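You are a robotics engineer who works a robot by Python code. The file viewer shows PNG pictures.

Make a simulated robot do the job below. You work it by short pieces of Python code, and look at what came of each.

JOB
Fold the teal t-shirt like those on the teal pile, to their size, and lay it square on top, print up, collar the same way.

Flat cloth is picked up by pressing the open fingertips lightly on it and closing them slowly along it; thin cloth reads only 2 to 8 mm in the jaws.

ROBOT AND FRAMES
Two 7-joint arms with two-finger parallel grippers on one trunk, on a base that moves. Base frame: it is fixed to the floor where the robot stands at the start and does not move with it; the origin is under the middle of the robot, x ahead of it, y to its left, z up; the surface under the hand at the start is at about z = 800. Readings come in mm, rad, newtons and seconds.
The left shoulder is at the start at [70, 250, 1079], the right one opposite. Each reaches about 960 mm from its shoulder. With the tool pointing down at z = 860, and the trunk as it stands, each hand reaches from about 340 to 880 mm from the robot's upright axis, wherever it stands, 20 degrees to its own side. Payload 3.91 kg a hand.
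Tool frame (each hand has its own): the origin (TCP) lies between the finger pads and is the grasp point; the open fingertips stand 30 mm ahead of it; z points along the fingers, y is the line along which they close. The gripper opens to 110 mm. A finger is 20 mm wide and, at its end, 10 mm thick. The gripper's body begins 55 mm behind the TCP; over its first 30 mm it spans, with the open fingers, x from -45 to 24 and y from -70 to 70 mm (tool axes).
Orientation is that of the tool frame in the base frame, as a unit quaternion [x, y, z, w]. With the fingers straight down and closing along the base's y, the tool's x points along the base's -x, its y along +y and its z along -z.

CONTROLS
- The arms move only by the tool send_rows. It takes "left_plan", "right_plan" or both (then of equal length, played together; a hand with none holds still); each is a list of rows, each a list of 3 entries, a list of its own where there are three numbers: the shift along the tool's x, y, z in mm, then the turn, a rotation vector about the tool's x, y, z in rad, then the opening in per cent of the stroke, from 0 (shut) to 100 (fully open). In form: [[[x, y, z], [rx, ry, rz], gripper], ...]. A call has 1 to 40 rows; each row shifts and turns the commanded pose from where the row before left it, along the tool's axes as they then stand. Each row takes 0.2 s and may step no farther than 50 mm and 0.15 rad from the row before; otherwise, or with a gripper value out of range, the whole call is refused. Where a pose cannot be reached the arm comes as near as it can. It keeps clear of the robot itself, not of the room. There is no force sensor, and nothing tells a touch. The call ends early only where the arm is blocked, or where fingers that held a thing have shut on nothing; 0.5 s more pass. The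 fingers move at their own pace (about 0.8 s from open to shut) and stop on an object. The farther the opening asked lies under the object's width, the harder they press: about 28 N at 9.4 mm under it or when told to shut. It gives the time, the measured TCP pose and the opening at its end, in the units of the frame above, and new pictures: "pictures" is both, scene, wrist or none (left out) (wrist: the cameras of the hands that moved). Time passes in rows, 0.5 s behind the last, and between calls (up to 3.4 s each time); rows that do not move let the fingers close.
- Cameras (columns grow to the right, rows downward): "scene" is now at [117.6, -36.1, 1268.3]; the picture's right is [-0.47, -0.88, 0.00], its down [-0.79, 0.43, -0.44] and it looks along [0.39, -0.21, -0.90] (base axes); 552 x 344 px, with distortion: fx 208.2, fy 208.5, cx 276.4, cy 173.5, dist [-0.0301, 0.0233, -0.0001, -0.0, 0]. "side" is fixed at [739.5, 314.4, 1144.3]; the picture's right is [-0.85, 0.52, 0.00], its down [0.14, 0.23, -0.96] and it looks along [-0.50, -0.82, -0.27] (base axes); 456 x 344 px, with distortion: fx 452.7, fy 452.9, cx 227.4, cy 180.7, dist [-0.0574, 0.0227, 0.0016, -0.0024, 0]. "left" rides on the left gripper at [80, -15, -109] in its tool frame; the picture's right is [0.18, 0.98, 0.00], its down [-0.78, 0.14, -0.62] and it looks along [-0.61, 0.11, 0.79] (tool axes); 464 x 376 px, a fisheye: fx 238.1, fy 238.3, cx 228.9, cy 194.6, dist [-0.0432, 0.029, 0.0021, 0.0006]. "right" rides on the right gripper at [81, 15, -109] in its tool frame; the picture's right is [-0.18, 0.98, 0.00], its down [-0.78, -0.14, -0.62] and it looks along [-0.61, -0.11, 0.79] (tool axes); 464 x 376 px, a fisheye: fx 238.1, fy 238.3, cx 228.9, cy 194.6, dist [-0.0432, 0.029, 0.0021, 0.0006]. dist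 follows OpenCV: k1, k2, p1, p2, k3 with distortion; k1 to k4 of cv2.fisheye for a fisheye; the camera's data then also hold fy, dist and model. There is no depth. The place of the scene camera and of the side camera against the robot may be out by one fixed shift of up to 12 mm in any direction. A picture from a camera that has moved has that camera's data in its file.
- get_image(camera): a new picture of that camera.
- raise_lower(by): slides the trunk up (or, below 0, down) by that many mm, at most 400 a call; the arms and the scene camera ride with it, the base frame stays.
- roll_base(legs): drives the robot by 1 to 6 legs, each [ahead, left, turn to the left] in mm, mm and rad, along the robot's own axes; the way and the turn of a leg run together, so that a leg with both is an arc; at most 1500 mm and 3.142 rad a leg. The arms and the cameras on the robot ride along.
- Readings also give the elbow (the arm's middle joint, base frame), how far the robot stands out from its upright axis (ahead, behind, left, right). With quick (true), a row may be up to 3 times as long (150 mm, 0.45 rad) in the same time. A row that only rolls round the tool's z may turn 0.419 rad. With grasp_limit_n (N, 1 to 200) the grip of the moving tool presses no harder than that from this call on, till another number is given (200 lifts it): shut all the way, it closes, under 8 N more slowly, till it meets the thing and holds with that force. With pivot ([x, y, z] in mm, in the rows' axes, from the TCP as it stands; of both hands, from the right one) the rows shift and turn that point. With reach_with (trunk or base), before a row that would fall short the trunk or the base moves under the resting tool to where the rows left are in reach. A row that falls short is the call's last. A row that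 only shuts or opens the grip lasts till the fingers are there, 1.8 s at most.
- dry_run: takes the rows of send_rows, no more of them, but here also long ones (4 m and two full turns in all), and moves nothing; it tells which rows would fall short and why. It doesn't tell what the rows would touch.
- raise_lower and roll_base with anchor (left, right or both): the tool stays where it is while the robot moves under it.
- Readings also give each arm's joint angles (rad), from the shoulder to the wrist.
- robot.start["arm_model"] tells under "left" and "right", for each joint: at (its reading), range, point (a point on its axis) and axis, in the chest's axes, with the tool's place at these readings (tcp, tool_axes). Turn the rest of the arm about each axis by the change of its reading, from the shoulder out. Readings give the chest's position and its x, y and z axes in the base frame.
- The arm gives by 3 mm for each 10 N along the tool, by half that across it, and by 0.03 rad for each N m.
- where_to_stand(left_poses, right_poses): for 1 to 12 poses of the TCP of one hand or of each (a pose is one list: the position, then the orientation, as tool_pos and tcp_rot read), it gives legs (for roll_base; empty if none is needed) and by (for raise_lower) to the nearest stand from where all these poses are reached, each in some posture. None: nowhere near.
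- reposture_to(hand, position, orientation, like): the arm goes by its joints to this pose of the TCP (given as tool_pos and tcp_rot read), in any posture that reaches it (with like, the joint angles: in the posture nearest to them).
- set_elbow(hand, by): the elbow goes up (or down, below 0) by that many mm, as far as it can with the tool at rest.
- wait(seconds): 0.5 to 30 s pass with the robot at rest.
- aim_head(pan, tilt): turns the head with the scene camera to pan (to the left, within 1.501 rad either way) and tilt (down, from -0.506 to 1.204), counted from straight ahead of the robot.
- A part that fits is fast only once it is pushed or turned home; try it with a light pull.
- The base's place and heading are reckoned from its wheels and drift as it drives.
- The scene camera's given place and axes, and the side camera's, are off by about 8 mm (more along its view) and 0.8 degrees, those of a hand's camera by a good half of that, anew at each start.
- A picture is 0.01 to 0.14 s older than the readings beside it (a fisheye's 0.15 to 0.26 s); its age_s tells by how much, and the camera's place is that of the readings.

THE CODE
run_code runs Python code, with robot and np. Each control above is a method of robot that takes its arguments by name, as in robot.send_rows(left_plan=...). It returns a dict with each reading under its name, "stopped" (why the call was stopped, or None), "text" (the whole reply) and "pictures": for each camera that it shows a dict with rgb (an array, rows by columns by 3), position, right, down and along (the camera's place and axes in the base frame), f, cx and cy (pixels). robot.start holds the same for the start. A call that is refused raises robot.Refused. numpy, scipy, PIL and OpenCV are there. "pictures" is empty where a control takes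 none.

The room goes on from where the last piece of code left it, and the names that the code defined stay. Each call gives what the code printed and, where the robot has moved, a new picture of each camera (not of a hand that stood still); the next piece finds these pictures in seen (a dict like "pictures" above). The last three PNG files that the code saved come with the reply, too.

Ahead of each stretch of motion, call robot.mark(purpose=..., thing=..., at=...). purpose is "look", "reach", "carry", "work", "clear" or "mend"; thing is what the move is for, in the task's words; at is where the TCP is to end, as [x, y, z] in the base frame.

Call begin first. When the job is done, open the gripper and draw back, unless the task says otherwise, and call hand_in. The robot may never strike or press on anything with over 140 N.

Request:
begin()

```text
The code runs in /workdir/runs/start0.
t: 0.0
left_tool_pos: [501.3, -33.6, 1045.7]
left_tcp_rot: [-0.002, 1.0, 0.003, -0.003]
left_gripper_width: 110.0
left_joint angles: [1.864, 0.255, -1.499, 1.707, -1.265, 1.677, -1.66]
left_elbow: [445.1, 332.0, 1193.9]
right_tool_pos: [410.3, -403.5, 1062.9]
right_tcp_rot: [-0.003, 1.0, -0.004, -0.004]
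right_gripper_width: 110.0
right_joint angles: [2.58, 1.342, -2.161, 2.129, -1.185, 1.808, -2.381]
right_elbow: [135.9, -636.0, 1164.0]
trunk travel left (down, up): [-514.0, 426.0]
robot x, y, heading: [0.0, -3.8, -0.002]
stands out: [540.0, 290.0, 390.0, 720.0]
chest position: [3.5, -1.9, 1079.0]
chest axes: [[1.0, 0.0, -0.0033], [0.0, 1.0, 0.0016], [0.0033, -0.0016, 1.0]]
head pan, tilt: [-0.494, 1.115]
at 0 s; pictures: scene, right, left, side
```

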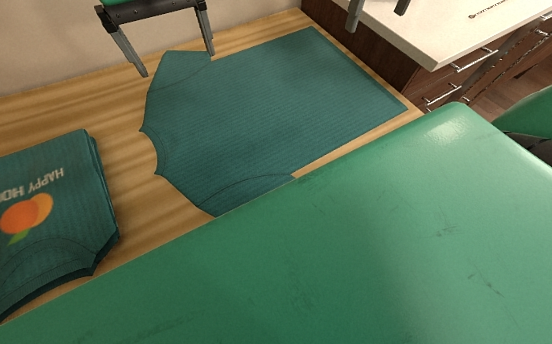

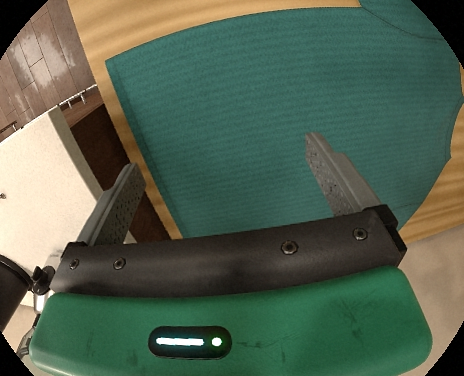

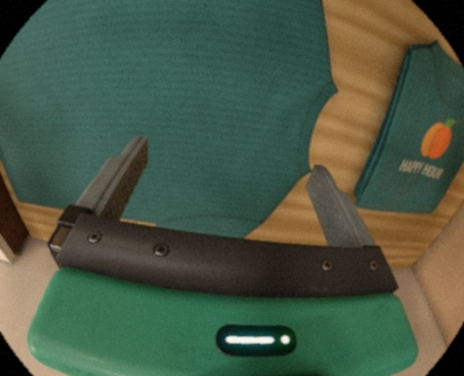

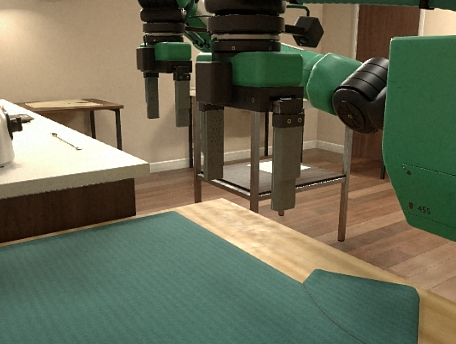

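```python
import cv2, json
from PIL import Image
s=robot.start
print(s.keys())
for k,v in s['pictures'].items():
    print(k,{a:(b if a!='rgb' else b.shape) for a,b in v.items()})
print(s['arm_model'])
print(s['text'])
for k in ['scene','left','right']:
    im=s['pictures'][k]['rgb']
    Image.fromarray(im).resize((im.shape[1]*3,im.shape[0]*3),Image.LANCZOS).save(f'{k}_big.png')
```

```text
dict_keys(['stopped', 'text', 't', 'left_tool_pos', 'left_tcp_rot', 'left_gripper_width', 'left_joint angles', 'left_elbow', 'right_tool_pos', 'right_tcp_rot', 'right_gripper_width', 'right_joint angles', 'right_elbow', 'trunk travel left (down, up)', 'robot x, y, heading', 'stands out', 'chest position', 'chest axes', 'head pan, tilt', 'pictures', 'arm_model'])
scene {'position': array([ 117.6,  -36.1, 1268.3]), 'right': array([-4.737e-01, -8.807e-01,  1.000e-04]), 'down': array([-0.7921,  0.4259, -0.4372]), 'along': array([ 0.385 , -0.2072, -0.8993]), 'f': 208.2, 'cx': 276.4, 'cy': 173.5, 'fy': 208.5, 'dist': array([-0.0301,  0.0233, -0.0001, -0.    ,  0.    ]), 'model': 'radial', 'age_s': 0.052, 'rgb': (344, 552, 3)}
right {'position': array([ 331.5, -388.5, 1172.4]), 'right': array([ 0.1733,  0.9848, -0.0067]), 'down': array([ 0.7802, -0.1331,  0.6112]), 'along': array([ 0.601 , -0.1112, -0.7914]), 'f': 238.1, 'cx': 228.9, 'cy': 194.6, 'fy': 238.3, 'dist': array([-0.0432,  0.029 ,  0.0021,  0.0006]), 'model': 'fisheye', 'age_s': 0.177, 'rgb': (376, 464, 3)}
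left {'position': array([ 420.5,  -48.8, 1155.2]), 'right': array([-0.1815,  0.9834,  0.0074]), 'down': array([0.7785, 0.1391, 0.612 ]), 'along': array([ 0.6008,  0.1169, -0.7908]), 'f': 238.1, 'cx': 228.9, 'cy': 194.6, 'fy': 238.3, 'dist': array([-0.0432,  0.029 ,  0.0021,  0.0006]), 'model': 'fisheye', 'age_s': 0.189, 'rgb': (376, 464, 3)}
side {'position': array([ 739.5,  314.4, 1144.3]), 'right': array([-0.8536,  0.5209,  0.    ]), 'down': array([ 0.1393,  0.2283, -0.9636]), 'along': array([-0.5019, -0.8225, -0.2675]), 'f': 452.7, 'cx': 227.4, 'cy': 180.7, 'fy': 452.9, 'dist': array([-0.0574,  0.0227,  0.0016, -0.0024,  0.    ]), 'model': 'radial', 'age_s': 0.08, 'rgb': (344, 456, 3)}
{'left': {'at': [1.86471, 0.25499, -1.49906, 1.70641, -1.26554, 1.67761, -1.66016], 'range': [[-1.15192, 2.96706], [-0.40143, 2.56563], [-2.56563, 2.56563], [0.03491, 2.51327], [-2.86234, 2.86234], [-2.00713, 2.00713], [-3.00197, 3.00197]], 'point': [[66.4, 176.1, 0.3], [66.4, 251.7, 0.1], [177.5, 282.1, 34.1], [440.9, 333.5, 116.2], [470.8, 218.7, 134.5], [494.1, -30.5, 160.8], [494.1, -30.3, 105.8]], 'axis': [[0.0, -1.0, 0.0016], [-0.2928, 0.0015, 0.9562], [-0.9252, -0.2527, -0.283], [0.3094, -0.0709, -0.9483], [-0.0925, 0.9902, -0.1042], [0.9957, 0.0932, 0.001], [-0.0007, -0.0026, 1.0]], 'slides': [False, False, False, False, False, False, False], 'tcp': [494.2, -30.0, -29.2], 'tool_axes': [[-1.0, -0.0039, -0.0007], [-0.0039, 1.0, 0.0026], [0.0007, 0.0026, -1.0]]}, 'right': {'at': [2.57907, 1.34163, -2.16019, 2.1293, -1.18595, 1.80834, -2.38028], 'range': [[-1.15192, 2.96706], [-0.40143, 2.56563], [-2.56563, 2.56563], [0.03491, 2.51327], [-2.86234, 2.86234], [-2.00713, 2.00713], [-3.00197, 3.00197]], 'point': [[66.4, -172.7, 0.8], [66.4, -248.3, 1.0], [80.9, -365.1, 24.2], [132.7, -633.9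, 86.4], [227.1, -568.3, 120.9], [403.2, -398.1, 178.5], [403.2, -398.6, 123.5]], 'axis': [[0.0, -1.0, 0.0016], [0.8476, -0.0009, -0.5306], [0.1205, -0.9736, 0.1941], [-0.4175, 0.1277, 0.8997], [0.7, 0.6765, 0.2288], [-0.6938, 0.7201, -0.0069], [-0.0001, -0.0096, -1.0]], 'slides': [False, False, False, False, False, False, False], 'tcp': [403.2, -399.9, -11.5], 'tool_axes': [[-1.0, -0.0055, 0.0001], [-0.0055, 0.9999, -0.0096], [-0.0001, -0.0096, -1.0]]}}
t: 0.0
left_tool_pos: [501.3, -33.6, 1045.7]
left_tcp_rot: [-0.002, 1.0, 0.003, -0.003]
left_gripper_width: 110.0
left_joint angles: [1.864, 0.255, -1.499, 1.707, -1.265, 1.677, -1.66]
left_elbow: [445.1, 332.0, 1193.9]
right_tool_pos: [410.3, -403.5, 1062.9]
right_tcp_rot: [-0.003, 1.0, -0.004, -0.004]
right_gripper_width: 110.0
right_joint angles: [2.58, 1.342, -2.161, 2.129, -1.185, 1.808, -2.381]
right_elbow: [135.9, -636.0, 1164.0]
trunk travel left (down, up): [-514.0, 426.0]
robot x, y, heading: [0.0, -3.8, -0.002]
stands out: [540.0, 290.0, 390.0, 720.0]
chest position: [3.5, -1.9, 1079.0]
chest axes: [[1.0, 0.0, -0.0033], [0.0, 1.0, 0.0016], [0.0033, -0.0016, 1.0]]
head pan, tilt: [-0.494, 1.115]
at 0 s; pictures: scene_big.png, left_big.png, right_big.png
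```

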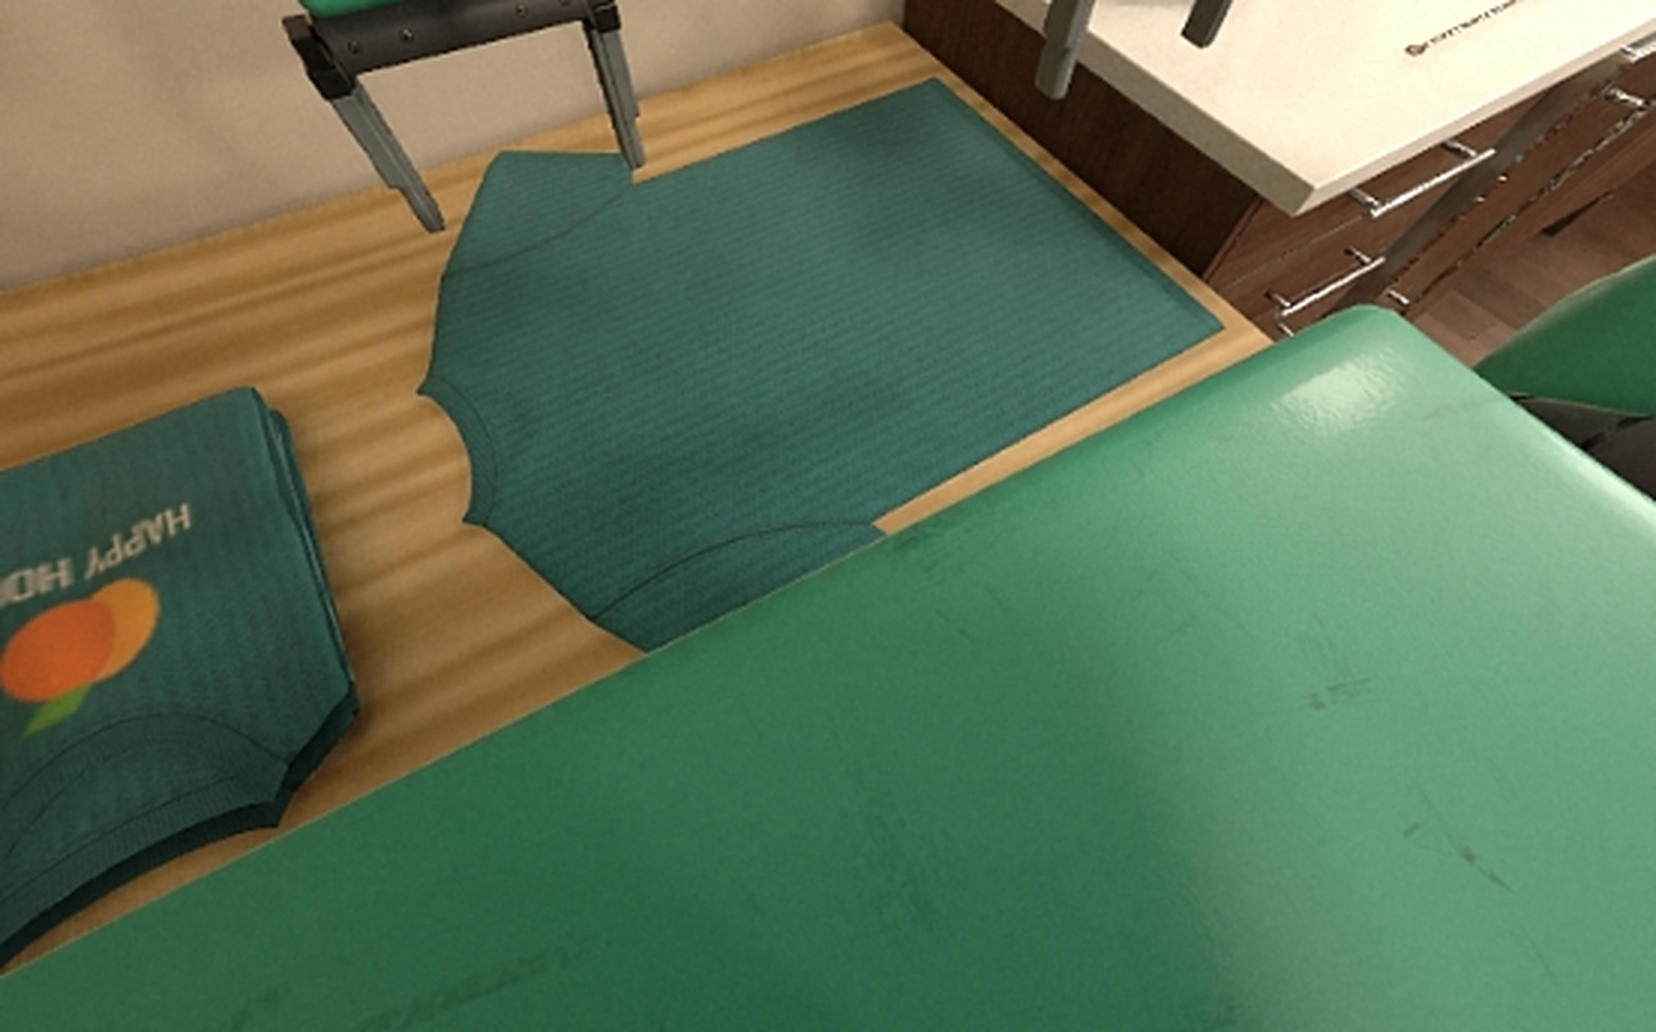

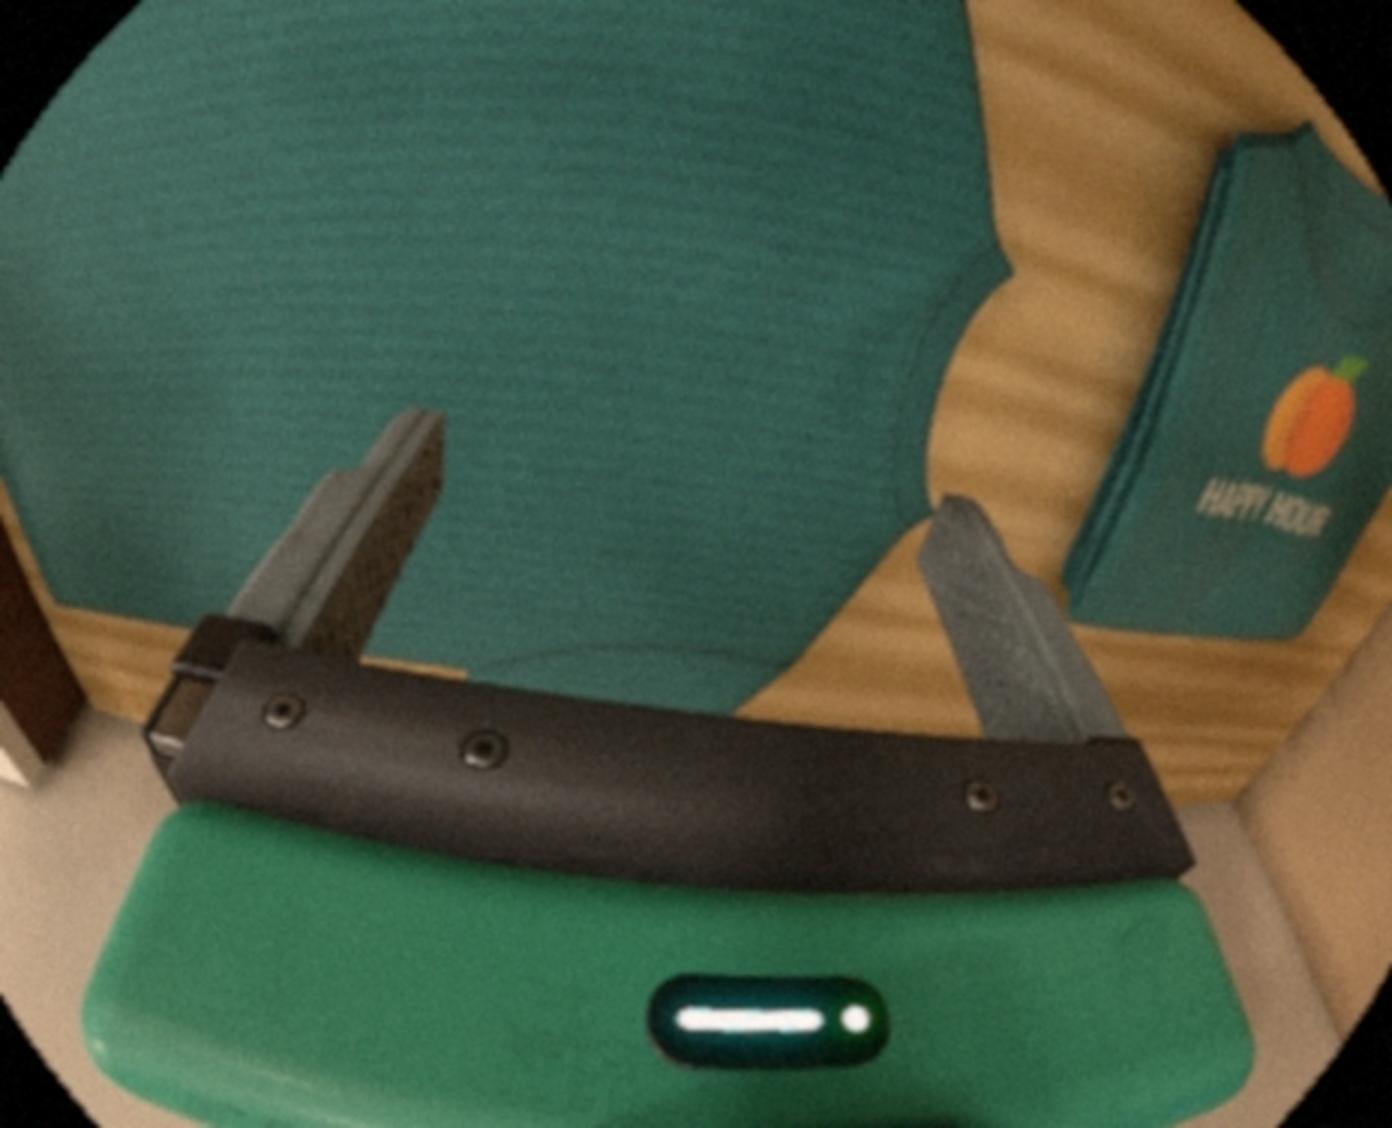

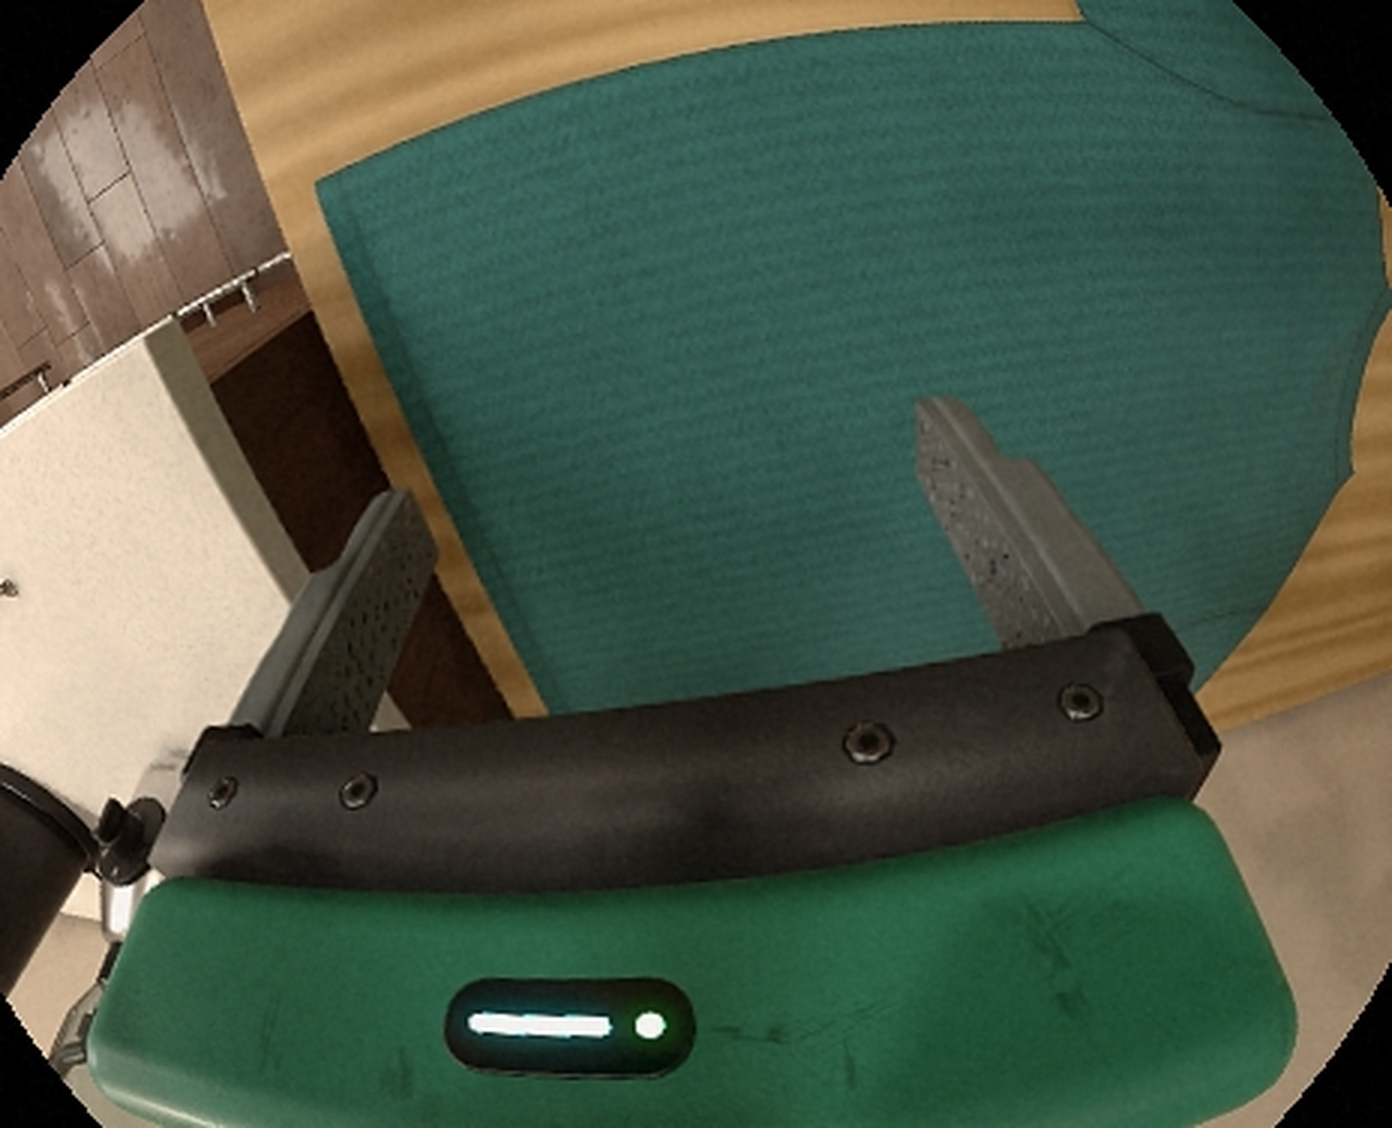

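```python
from scipy.spatial.transform import Rotation as Rot
from PIL import ImageDraw
def camR(c): return np.array([c['right'],c['down'],c['along']],float)
def proj(c,P):
    P=np.atleast_2d(np.asarray(P,float)); Q=(P-c['position'])@camR(c).T
    d=np.asarray(c['dist'],float)
    if c['model']=='fisheye':
        r=np.hypot(Q[:,0],Q[:,1]); th=np.arctan2(r,Q[:,2])
        td=th*(1+d[0]*th**2+d[1]*th**4+d[2]*th**6+d[3]*th**8)
        x=td*Q[:,0]/np.maximum(r,1e-9); y=td*Q[:,1]/np.maximum(r,1e-9)
        bad=th>1.35
    else:
        z=np.maximum(Q[:,2],1e-6); a=Q[:,0]/z; b=Q[:,1]/z; r2=a*a+b*b
        k=1+d[0]*r2+d[1]*r2**2+d[4]*r2**3
        x=a*k+2*d[2]*a*b+d[3]*(r2+2*a*a); y=b*k+d[2]*(r2+2*b*b)+2*d[3]*a*b
        bad=(Q[:,2]<=1)|(r2>3)
    uv=np.stack([c['f']*x+c['cx'],c['fy']*y+c['cy']],1); uv[bad]=-1000
    return uv
def ray(c,u,v):
    K=np.array([[c['f'],0,c['cx']],[0,c['fy'],c['cy']],[0,0,1.]])
    p=np.array([[[u,v]]],float)
    if c['model']=='fisheye': n=cv2.fisheye.undistortPoints(p,K,np.asarray(c['dist'],float))[0,0]
    else: n=cv2.undistortPointsIter(p,K,np.asarray(c['dist'],float),None,None,(cv2.TERM_CRITERIA_COUNT,100,0))[0,0]
    d=camR(c).T@np.array([n[0],n[1],1.]); return d/np.linalg.norm(d)
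def onz(c,u,v,z=800):
    d=ray(c,u,v); p=np.asarray(c['position'],float); return p+d*(z-p[2])/d[2]
def tri(obs):
    A=np.zeros((3,3));b=np.zeros(3)
    for c,u,v in obs:
        d=ray(c,u,v);M=np.eye(3)-np.outer(d,d);A+=M;b+=M@c['position']
    X=np.linalg.solve(A,b)
    return X,[np.round(proj(c,X)[0]-[u,v],1) for c,u,v in obs]
def ortho(c,z=800,xr=(150,900),yr=(-650,650),sc=1.2,grid=50,name=None,gain=1.0):
    # picture: up = +x, left = +y
    H=int((xr[1]-xr[0])*sc);W=int((yr[1]-yr[0])*sc)
    yy,xx=np.meshgrid(yr[1]-np.arange(W)/sc,xr[1]-np.arange(H)/sc)
    uv=proj(c,np.stack([xx.ravel(),yy.ravel(),np.full(xx.size,z)],1)).astype(np.float32)
    im=cv2.remap(c['rgb'],uv[:,0].reshape(H,W),uv[:,1].reshape(H,W),cv2.INTER_CUBIC)
    im=np.clip(im*gain,0,255).astype(np.uint8)
    I=Image.fromarray(im)
    if grid:
        D=ImageDraw.Draw(I,'RGBA')
        for x in range(int(np.ceil(xr[0]/grid)*grid),xr[1]+1,grid):
            r=(xr[1]-x)*sc; D.line([(0,r),(W,r)],fill=(255,255,255,70 if x%100 else 120)); D.text((2,r+1),str(x),fill=(255,255,0,255))
        for y in range(int(np.ceil(yr[0]/grid)*grid),yr[1]+1,grid):
            q=(yr[1]-y)*sc; D.line([(q,0),(q,H)],fill=(255,255,255,70 if y%100 else 120)); D.text((q+2,2),str(y),fill=(255,255,0,255))
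    if name: I.save(name)
    return I
def big(c,name,k=3,box=None,gain=1.0):
    im=np.clip(c['rgb']*gain,0,255).astype(np.uint8)
    if box: im=im[box[1]:box[3],box[0]:box[2]]
    Image.fromarray(im).resize((im.shape[1]*k,im.shape[0]*k),Image.BICUBIC).save(name)
P0=s['pictures']
ortho(P0['scene'],name='o1.png');ortho(P0['left'],name='o2.png');ortho(P0['right'],name='o3.png')
```

```text
at 0 s; pictures: o1.png, o2.png, o3.png
```

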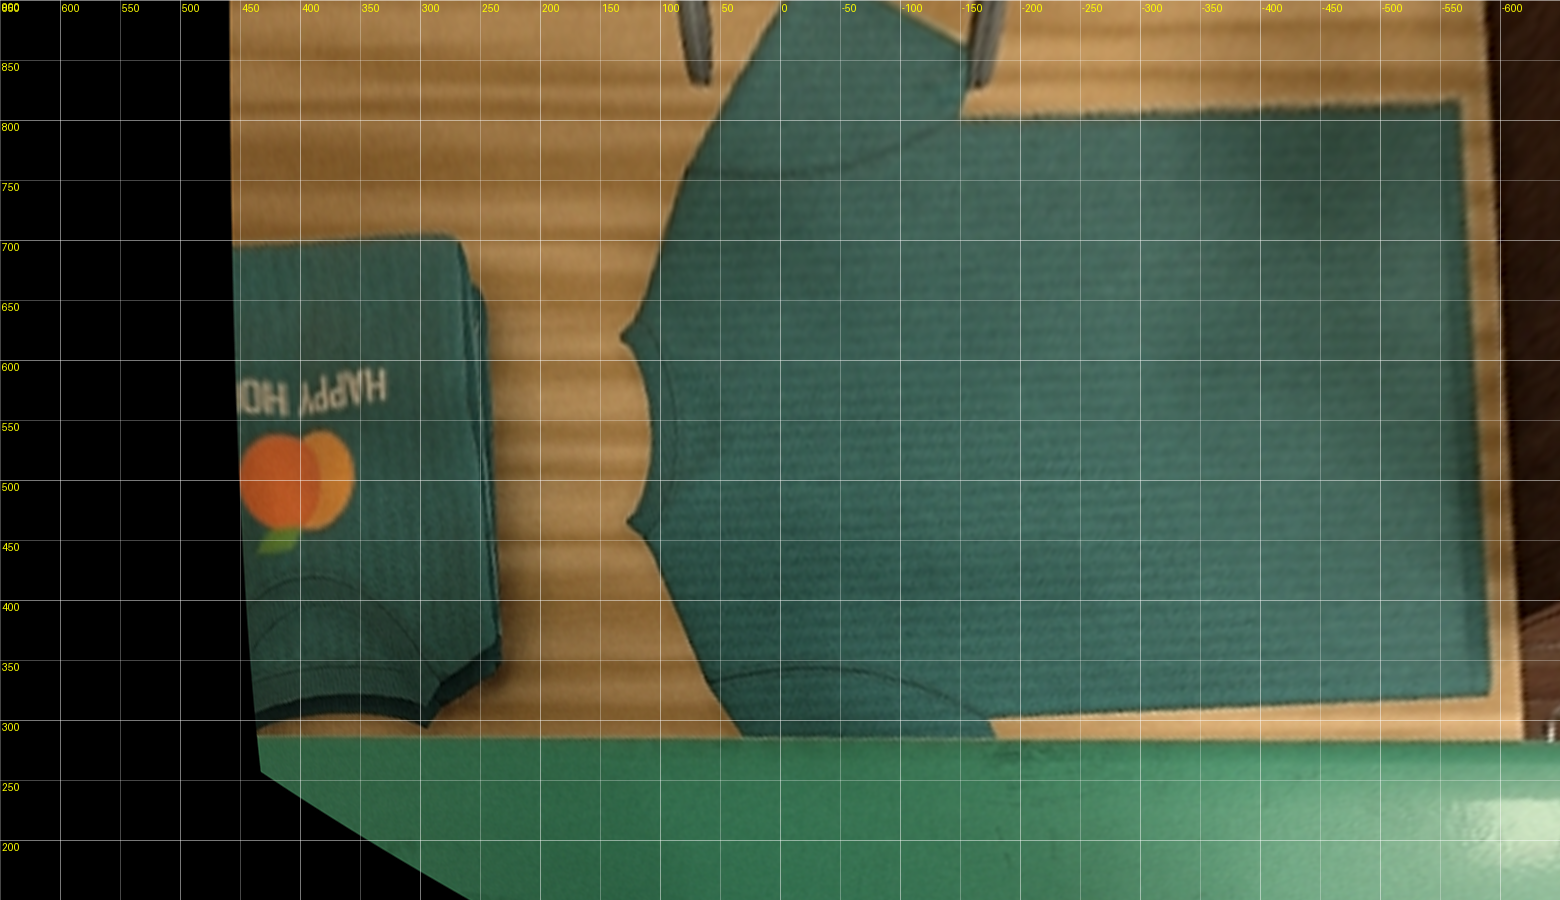

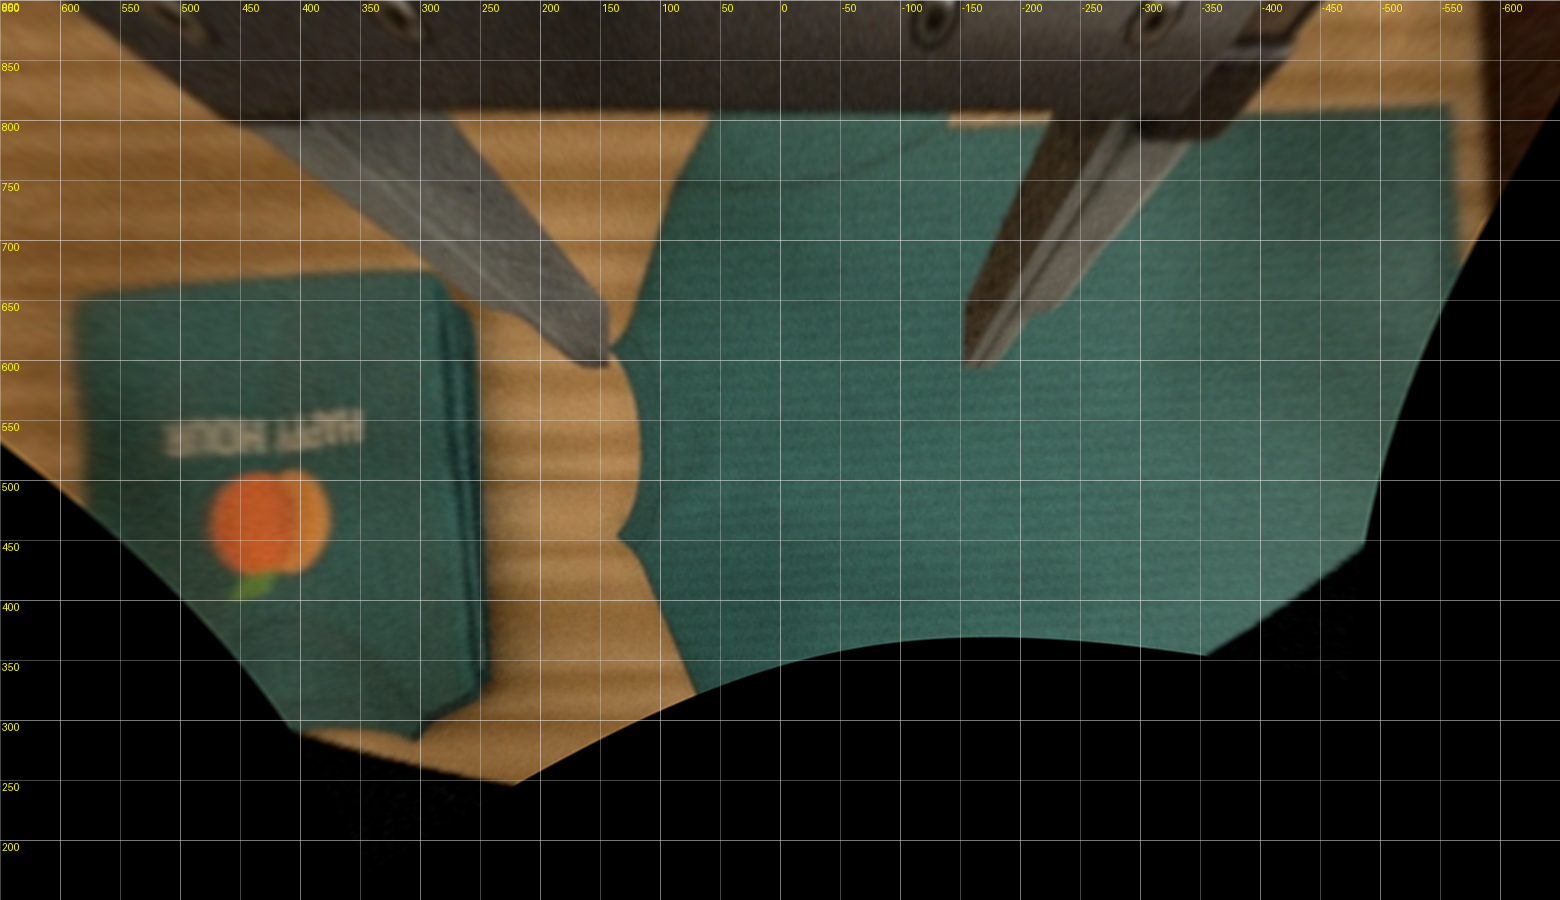

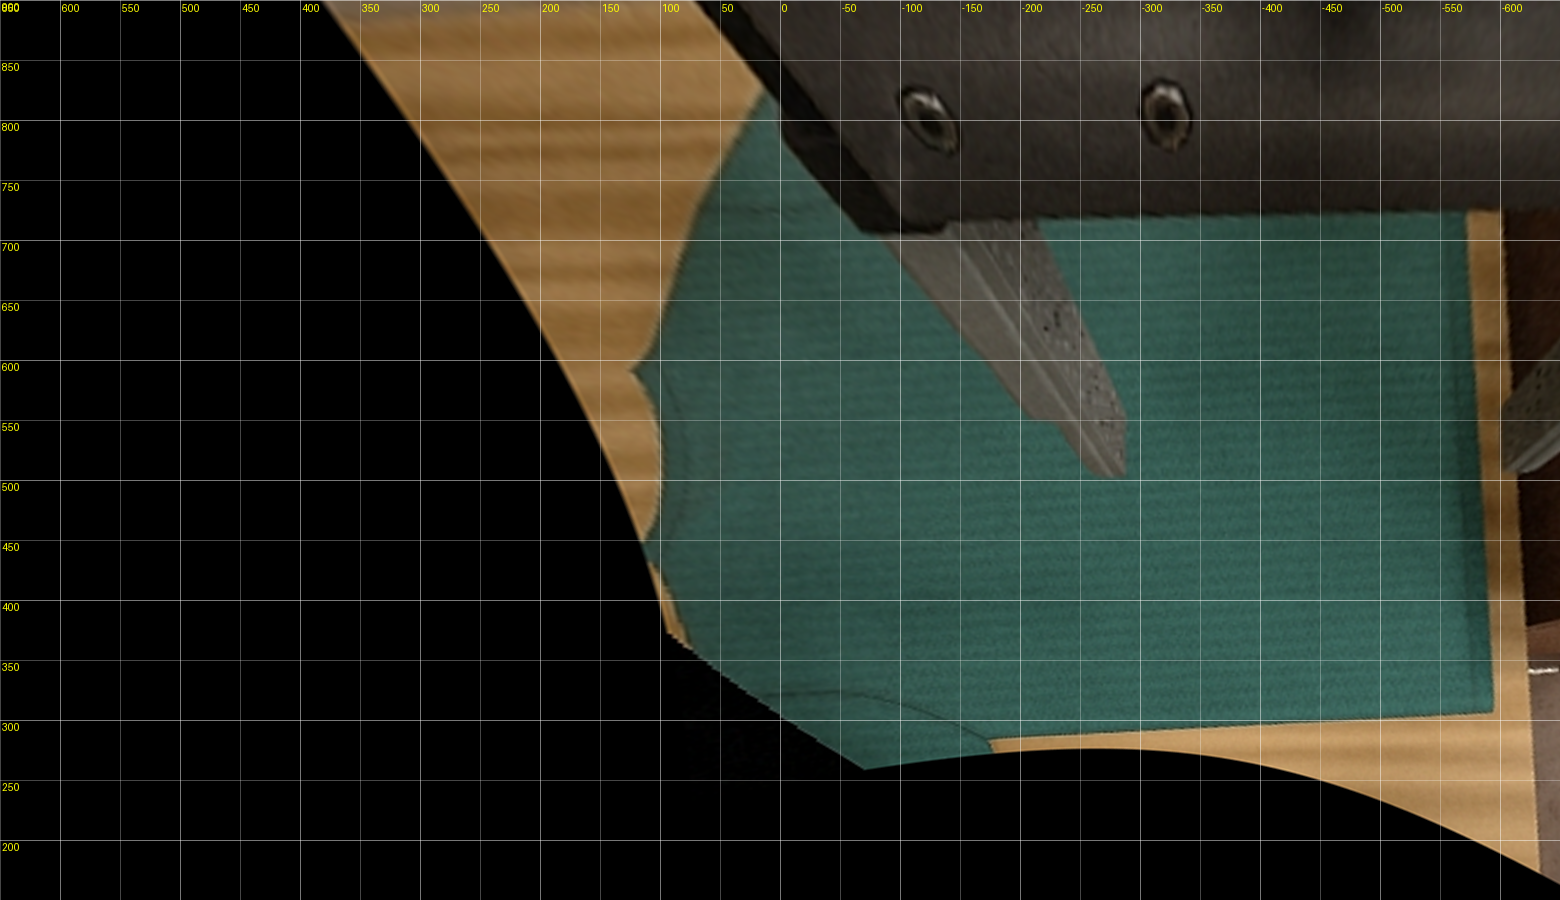

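```python
robot.mark(purpose="look",thing="teal pile",at=[501,-34,1046])
r=robot.aim_head(pan=0.55,tilt=0.95)
H1=r['pictures']['scene']
print(r['text'])
big(H1,'a.png')
ortho(H1,xr=(100,1050),yr=(-400,900),name='o1.png')
ortho(P0['side'],xr=(0,1000),yr=(-800,400),name='o2.png')
```

```text
t: 1.7
left_tool_pos: [501.4, -33.3, 1045.9]
left_tcp_rot: [-0.002, 1.0, 0.003, -0.003]
left_gripper_width: 110.0
left_joint angles: [1.866, 0.255, -1.499, 1.705, -1.265, 1.679, -1.662]
left_elbow: [445.1, 332.0, 1193.9]
right_tool_pos: [410.4, -403.3, 1062.7]
right_tcp_rot: [-0.003, 1.0, -0.003, -0.003]
right_gripper_width: 110.0
right_joint angles: [2.578, 1.342, -2.159, 2.129, -1.185, 1.808, -2.381]
right_elbow: [136.8, -635.8, 1164.2]
trunk travel left (down, up): [-514.0, 426.0]
robot x, y, heading: [0.0, -3.8, -0.002]
stands out: [540.0, 290.0, 390.0, 720.0]
chest position: [3.5, -1.8, 1079.0]
chest axes: [[1.0, 0.0, -0.0033], [0.0, 1.0, 0.0016], [0.0033, -0.0016, 1.0]]
head pan, tilt: [0.55, 0.949]
at 2 s; pictures: scene, side, a.png, o1.png, o2.png
```

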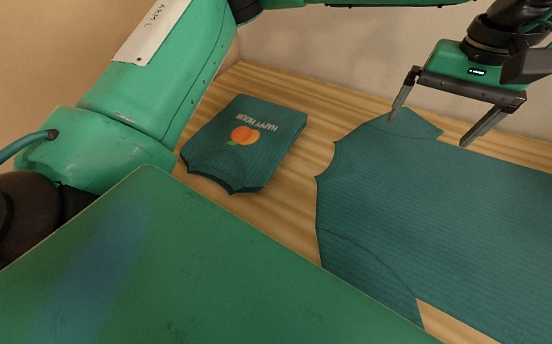

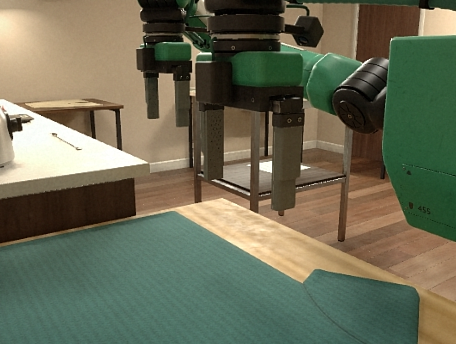

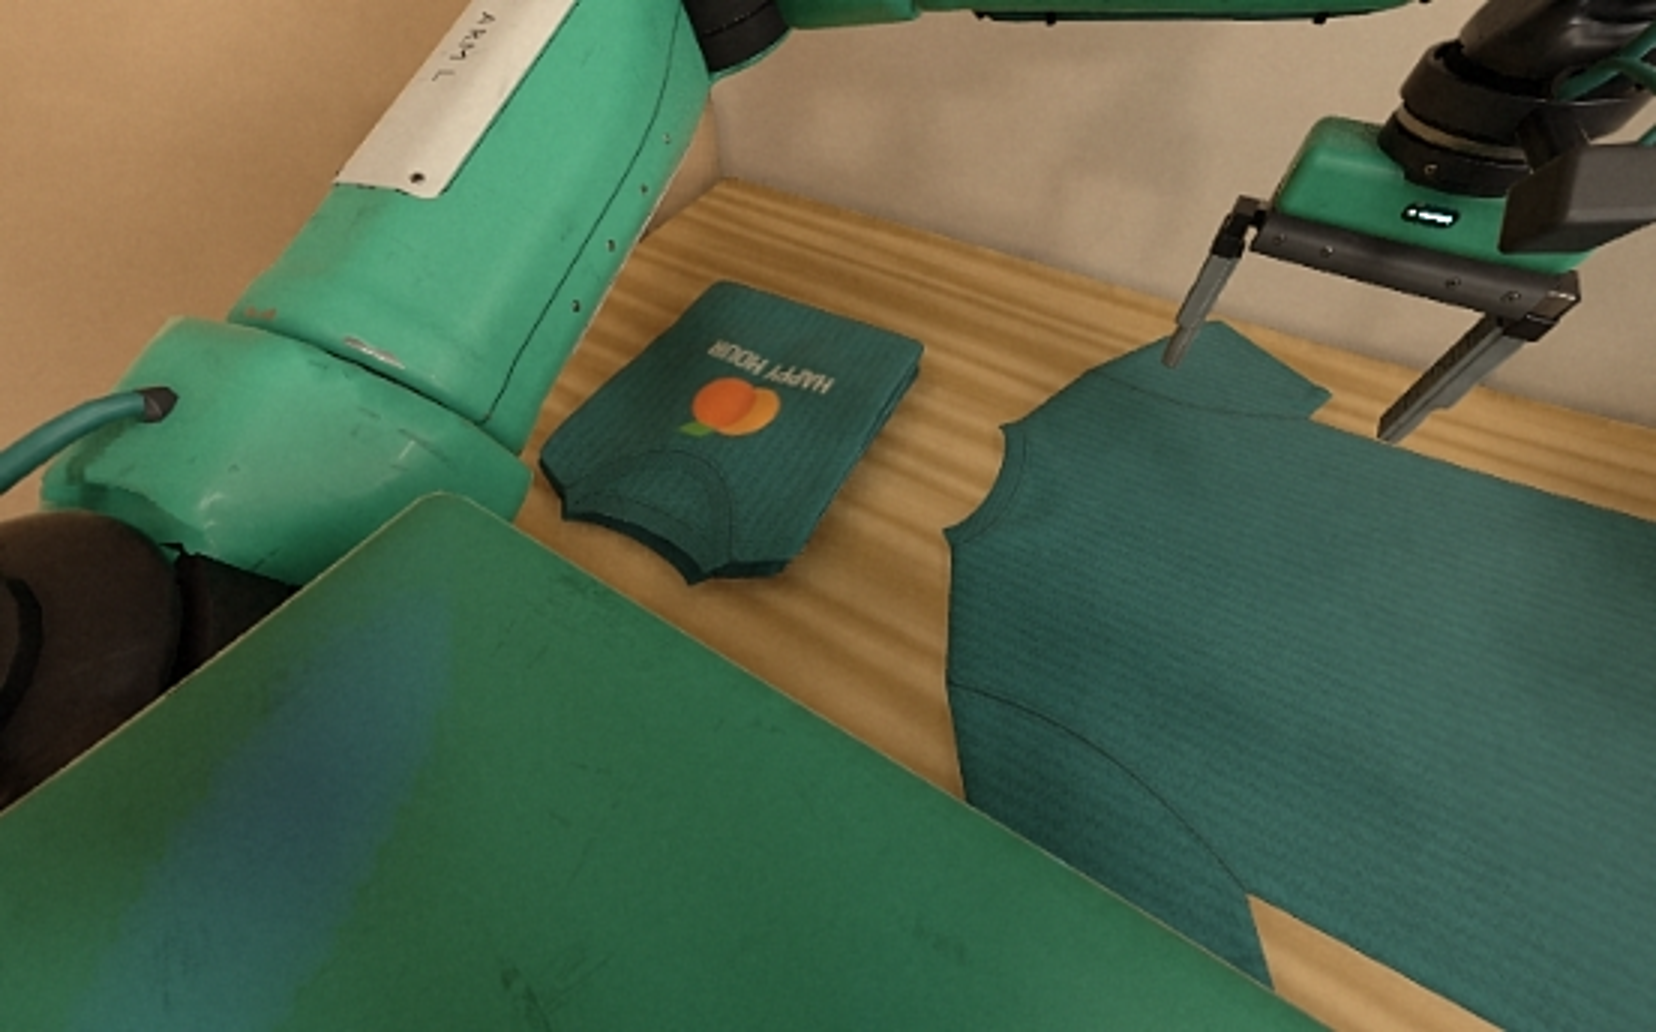

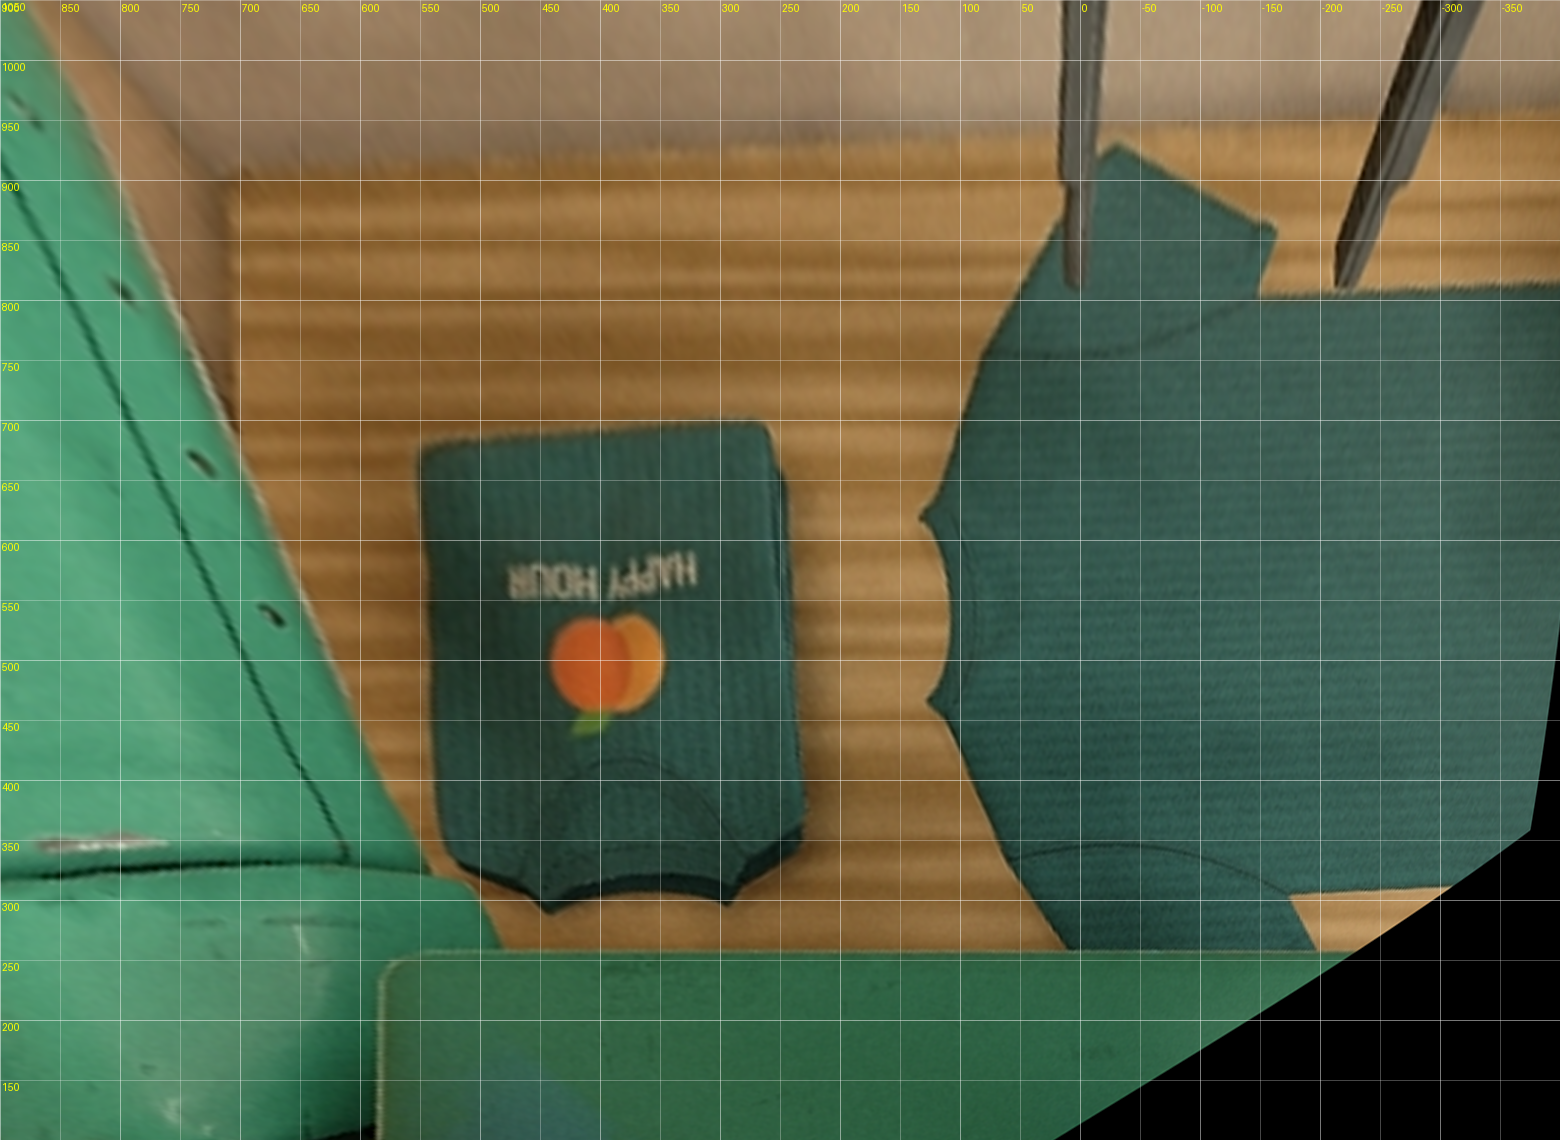

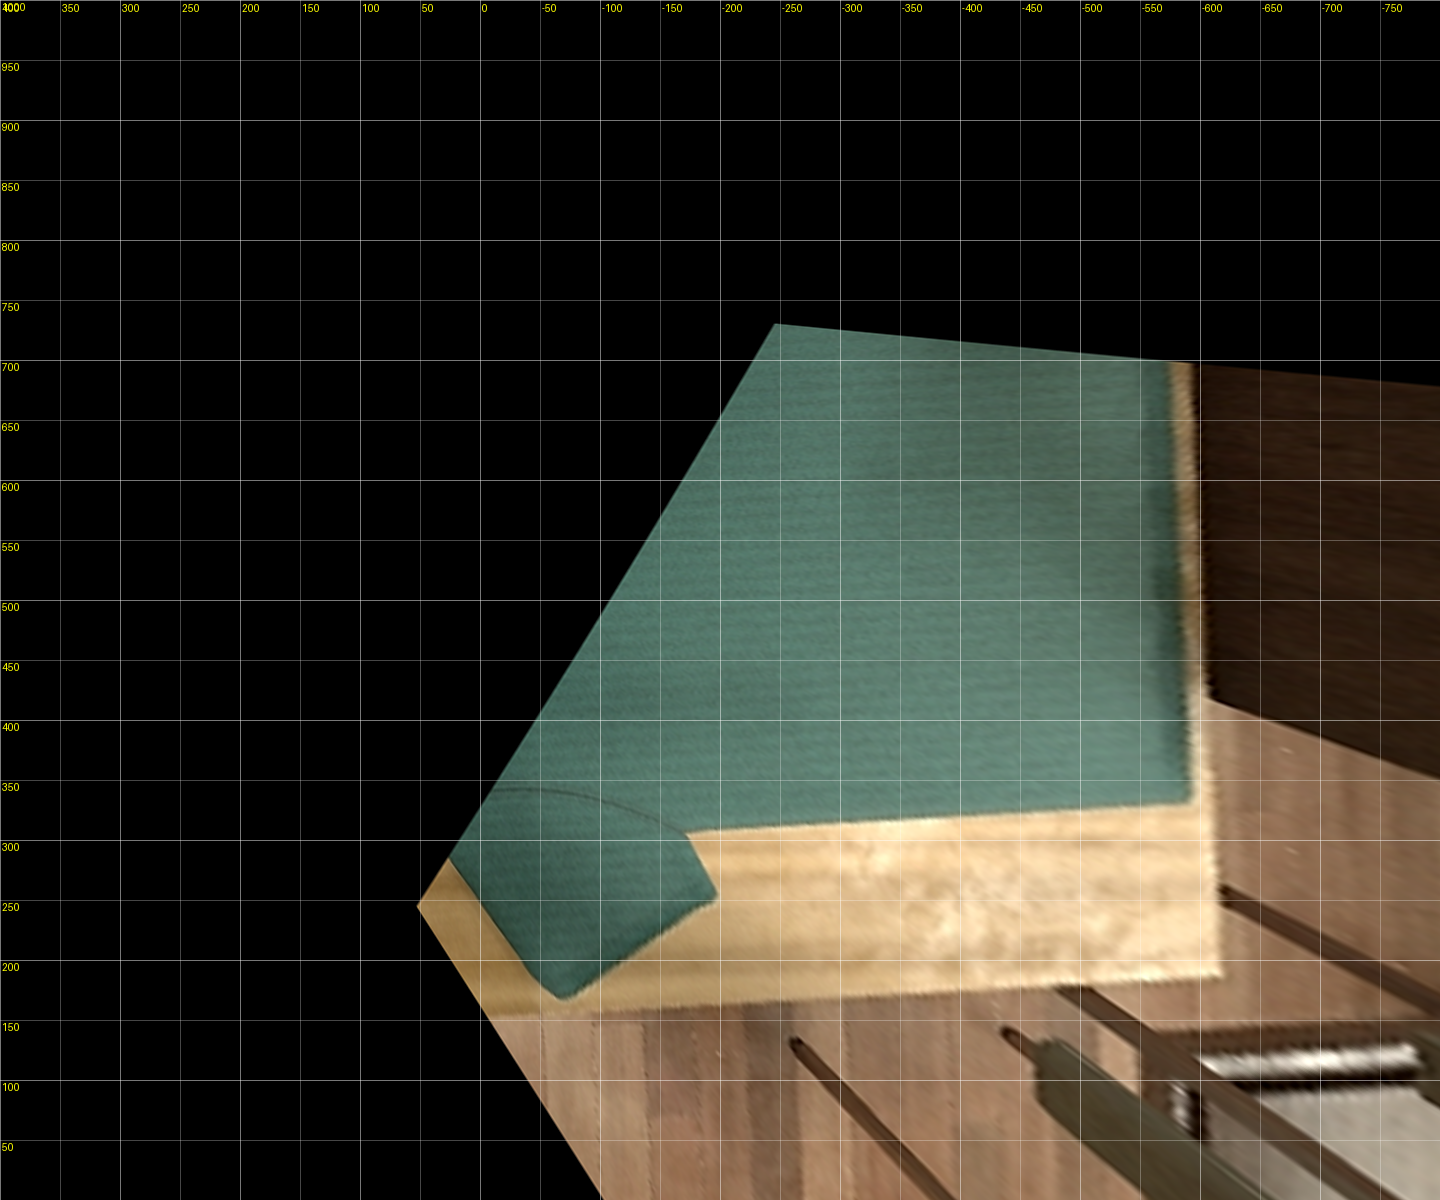

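```python
from scipy.optimize import least_squares
def px(X,Y,k=3): return ((X+0.5)/k-0.5,(Y+0.5)/k-0.5)
def blob(c,kind):
    im=c['rgb'].astype(float);R,G,B=im[...,0],im[...,1],im[...,2]
    if kind=='peach': m=(R>150)&(R-G>70)&(R>2.6*B)&(R>1.75*G)
    n,l,st,ce=cv2.connectedComponentsWithStats(m.astype(np.uint8))
    i=1+np.argmax(st[1:,4]); return ce[i],st[i]
for c in [P0['scene'],H1,P0['left']]: print(blob(c,'peach'))
big(P0['side'],'a.png',3)
big(H1,'b.png',8,box=(170,80,320,205),gain=1.6)
big(P0['scene'],'c.png',7,box=(0,115,140,330),gain=1.6)
```

```text
(array([ 20.43407235, 216.09684947]), array([  1, 200,  38,  32, 857], dtype=int32))
(array([241.6223176 , 134.16738197]), array([232, 127,  21,  16, 233], dtype=int32))
(array([438.54291845, 141.63948498]), array([427, 127,  23,  31, 466], dtype=int32))
at 2 s; pictures: a.png, b.png, c.png
```

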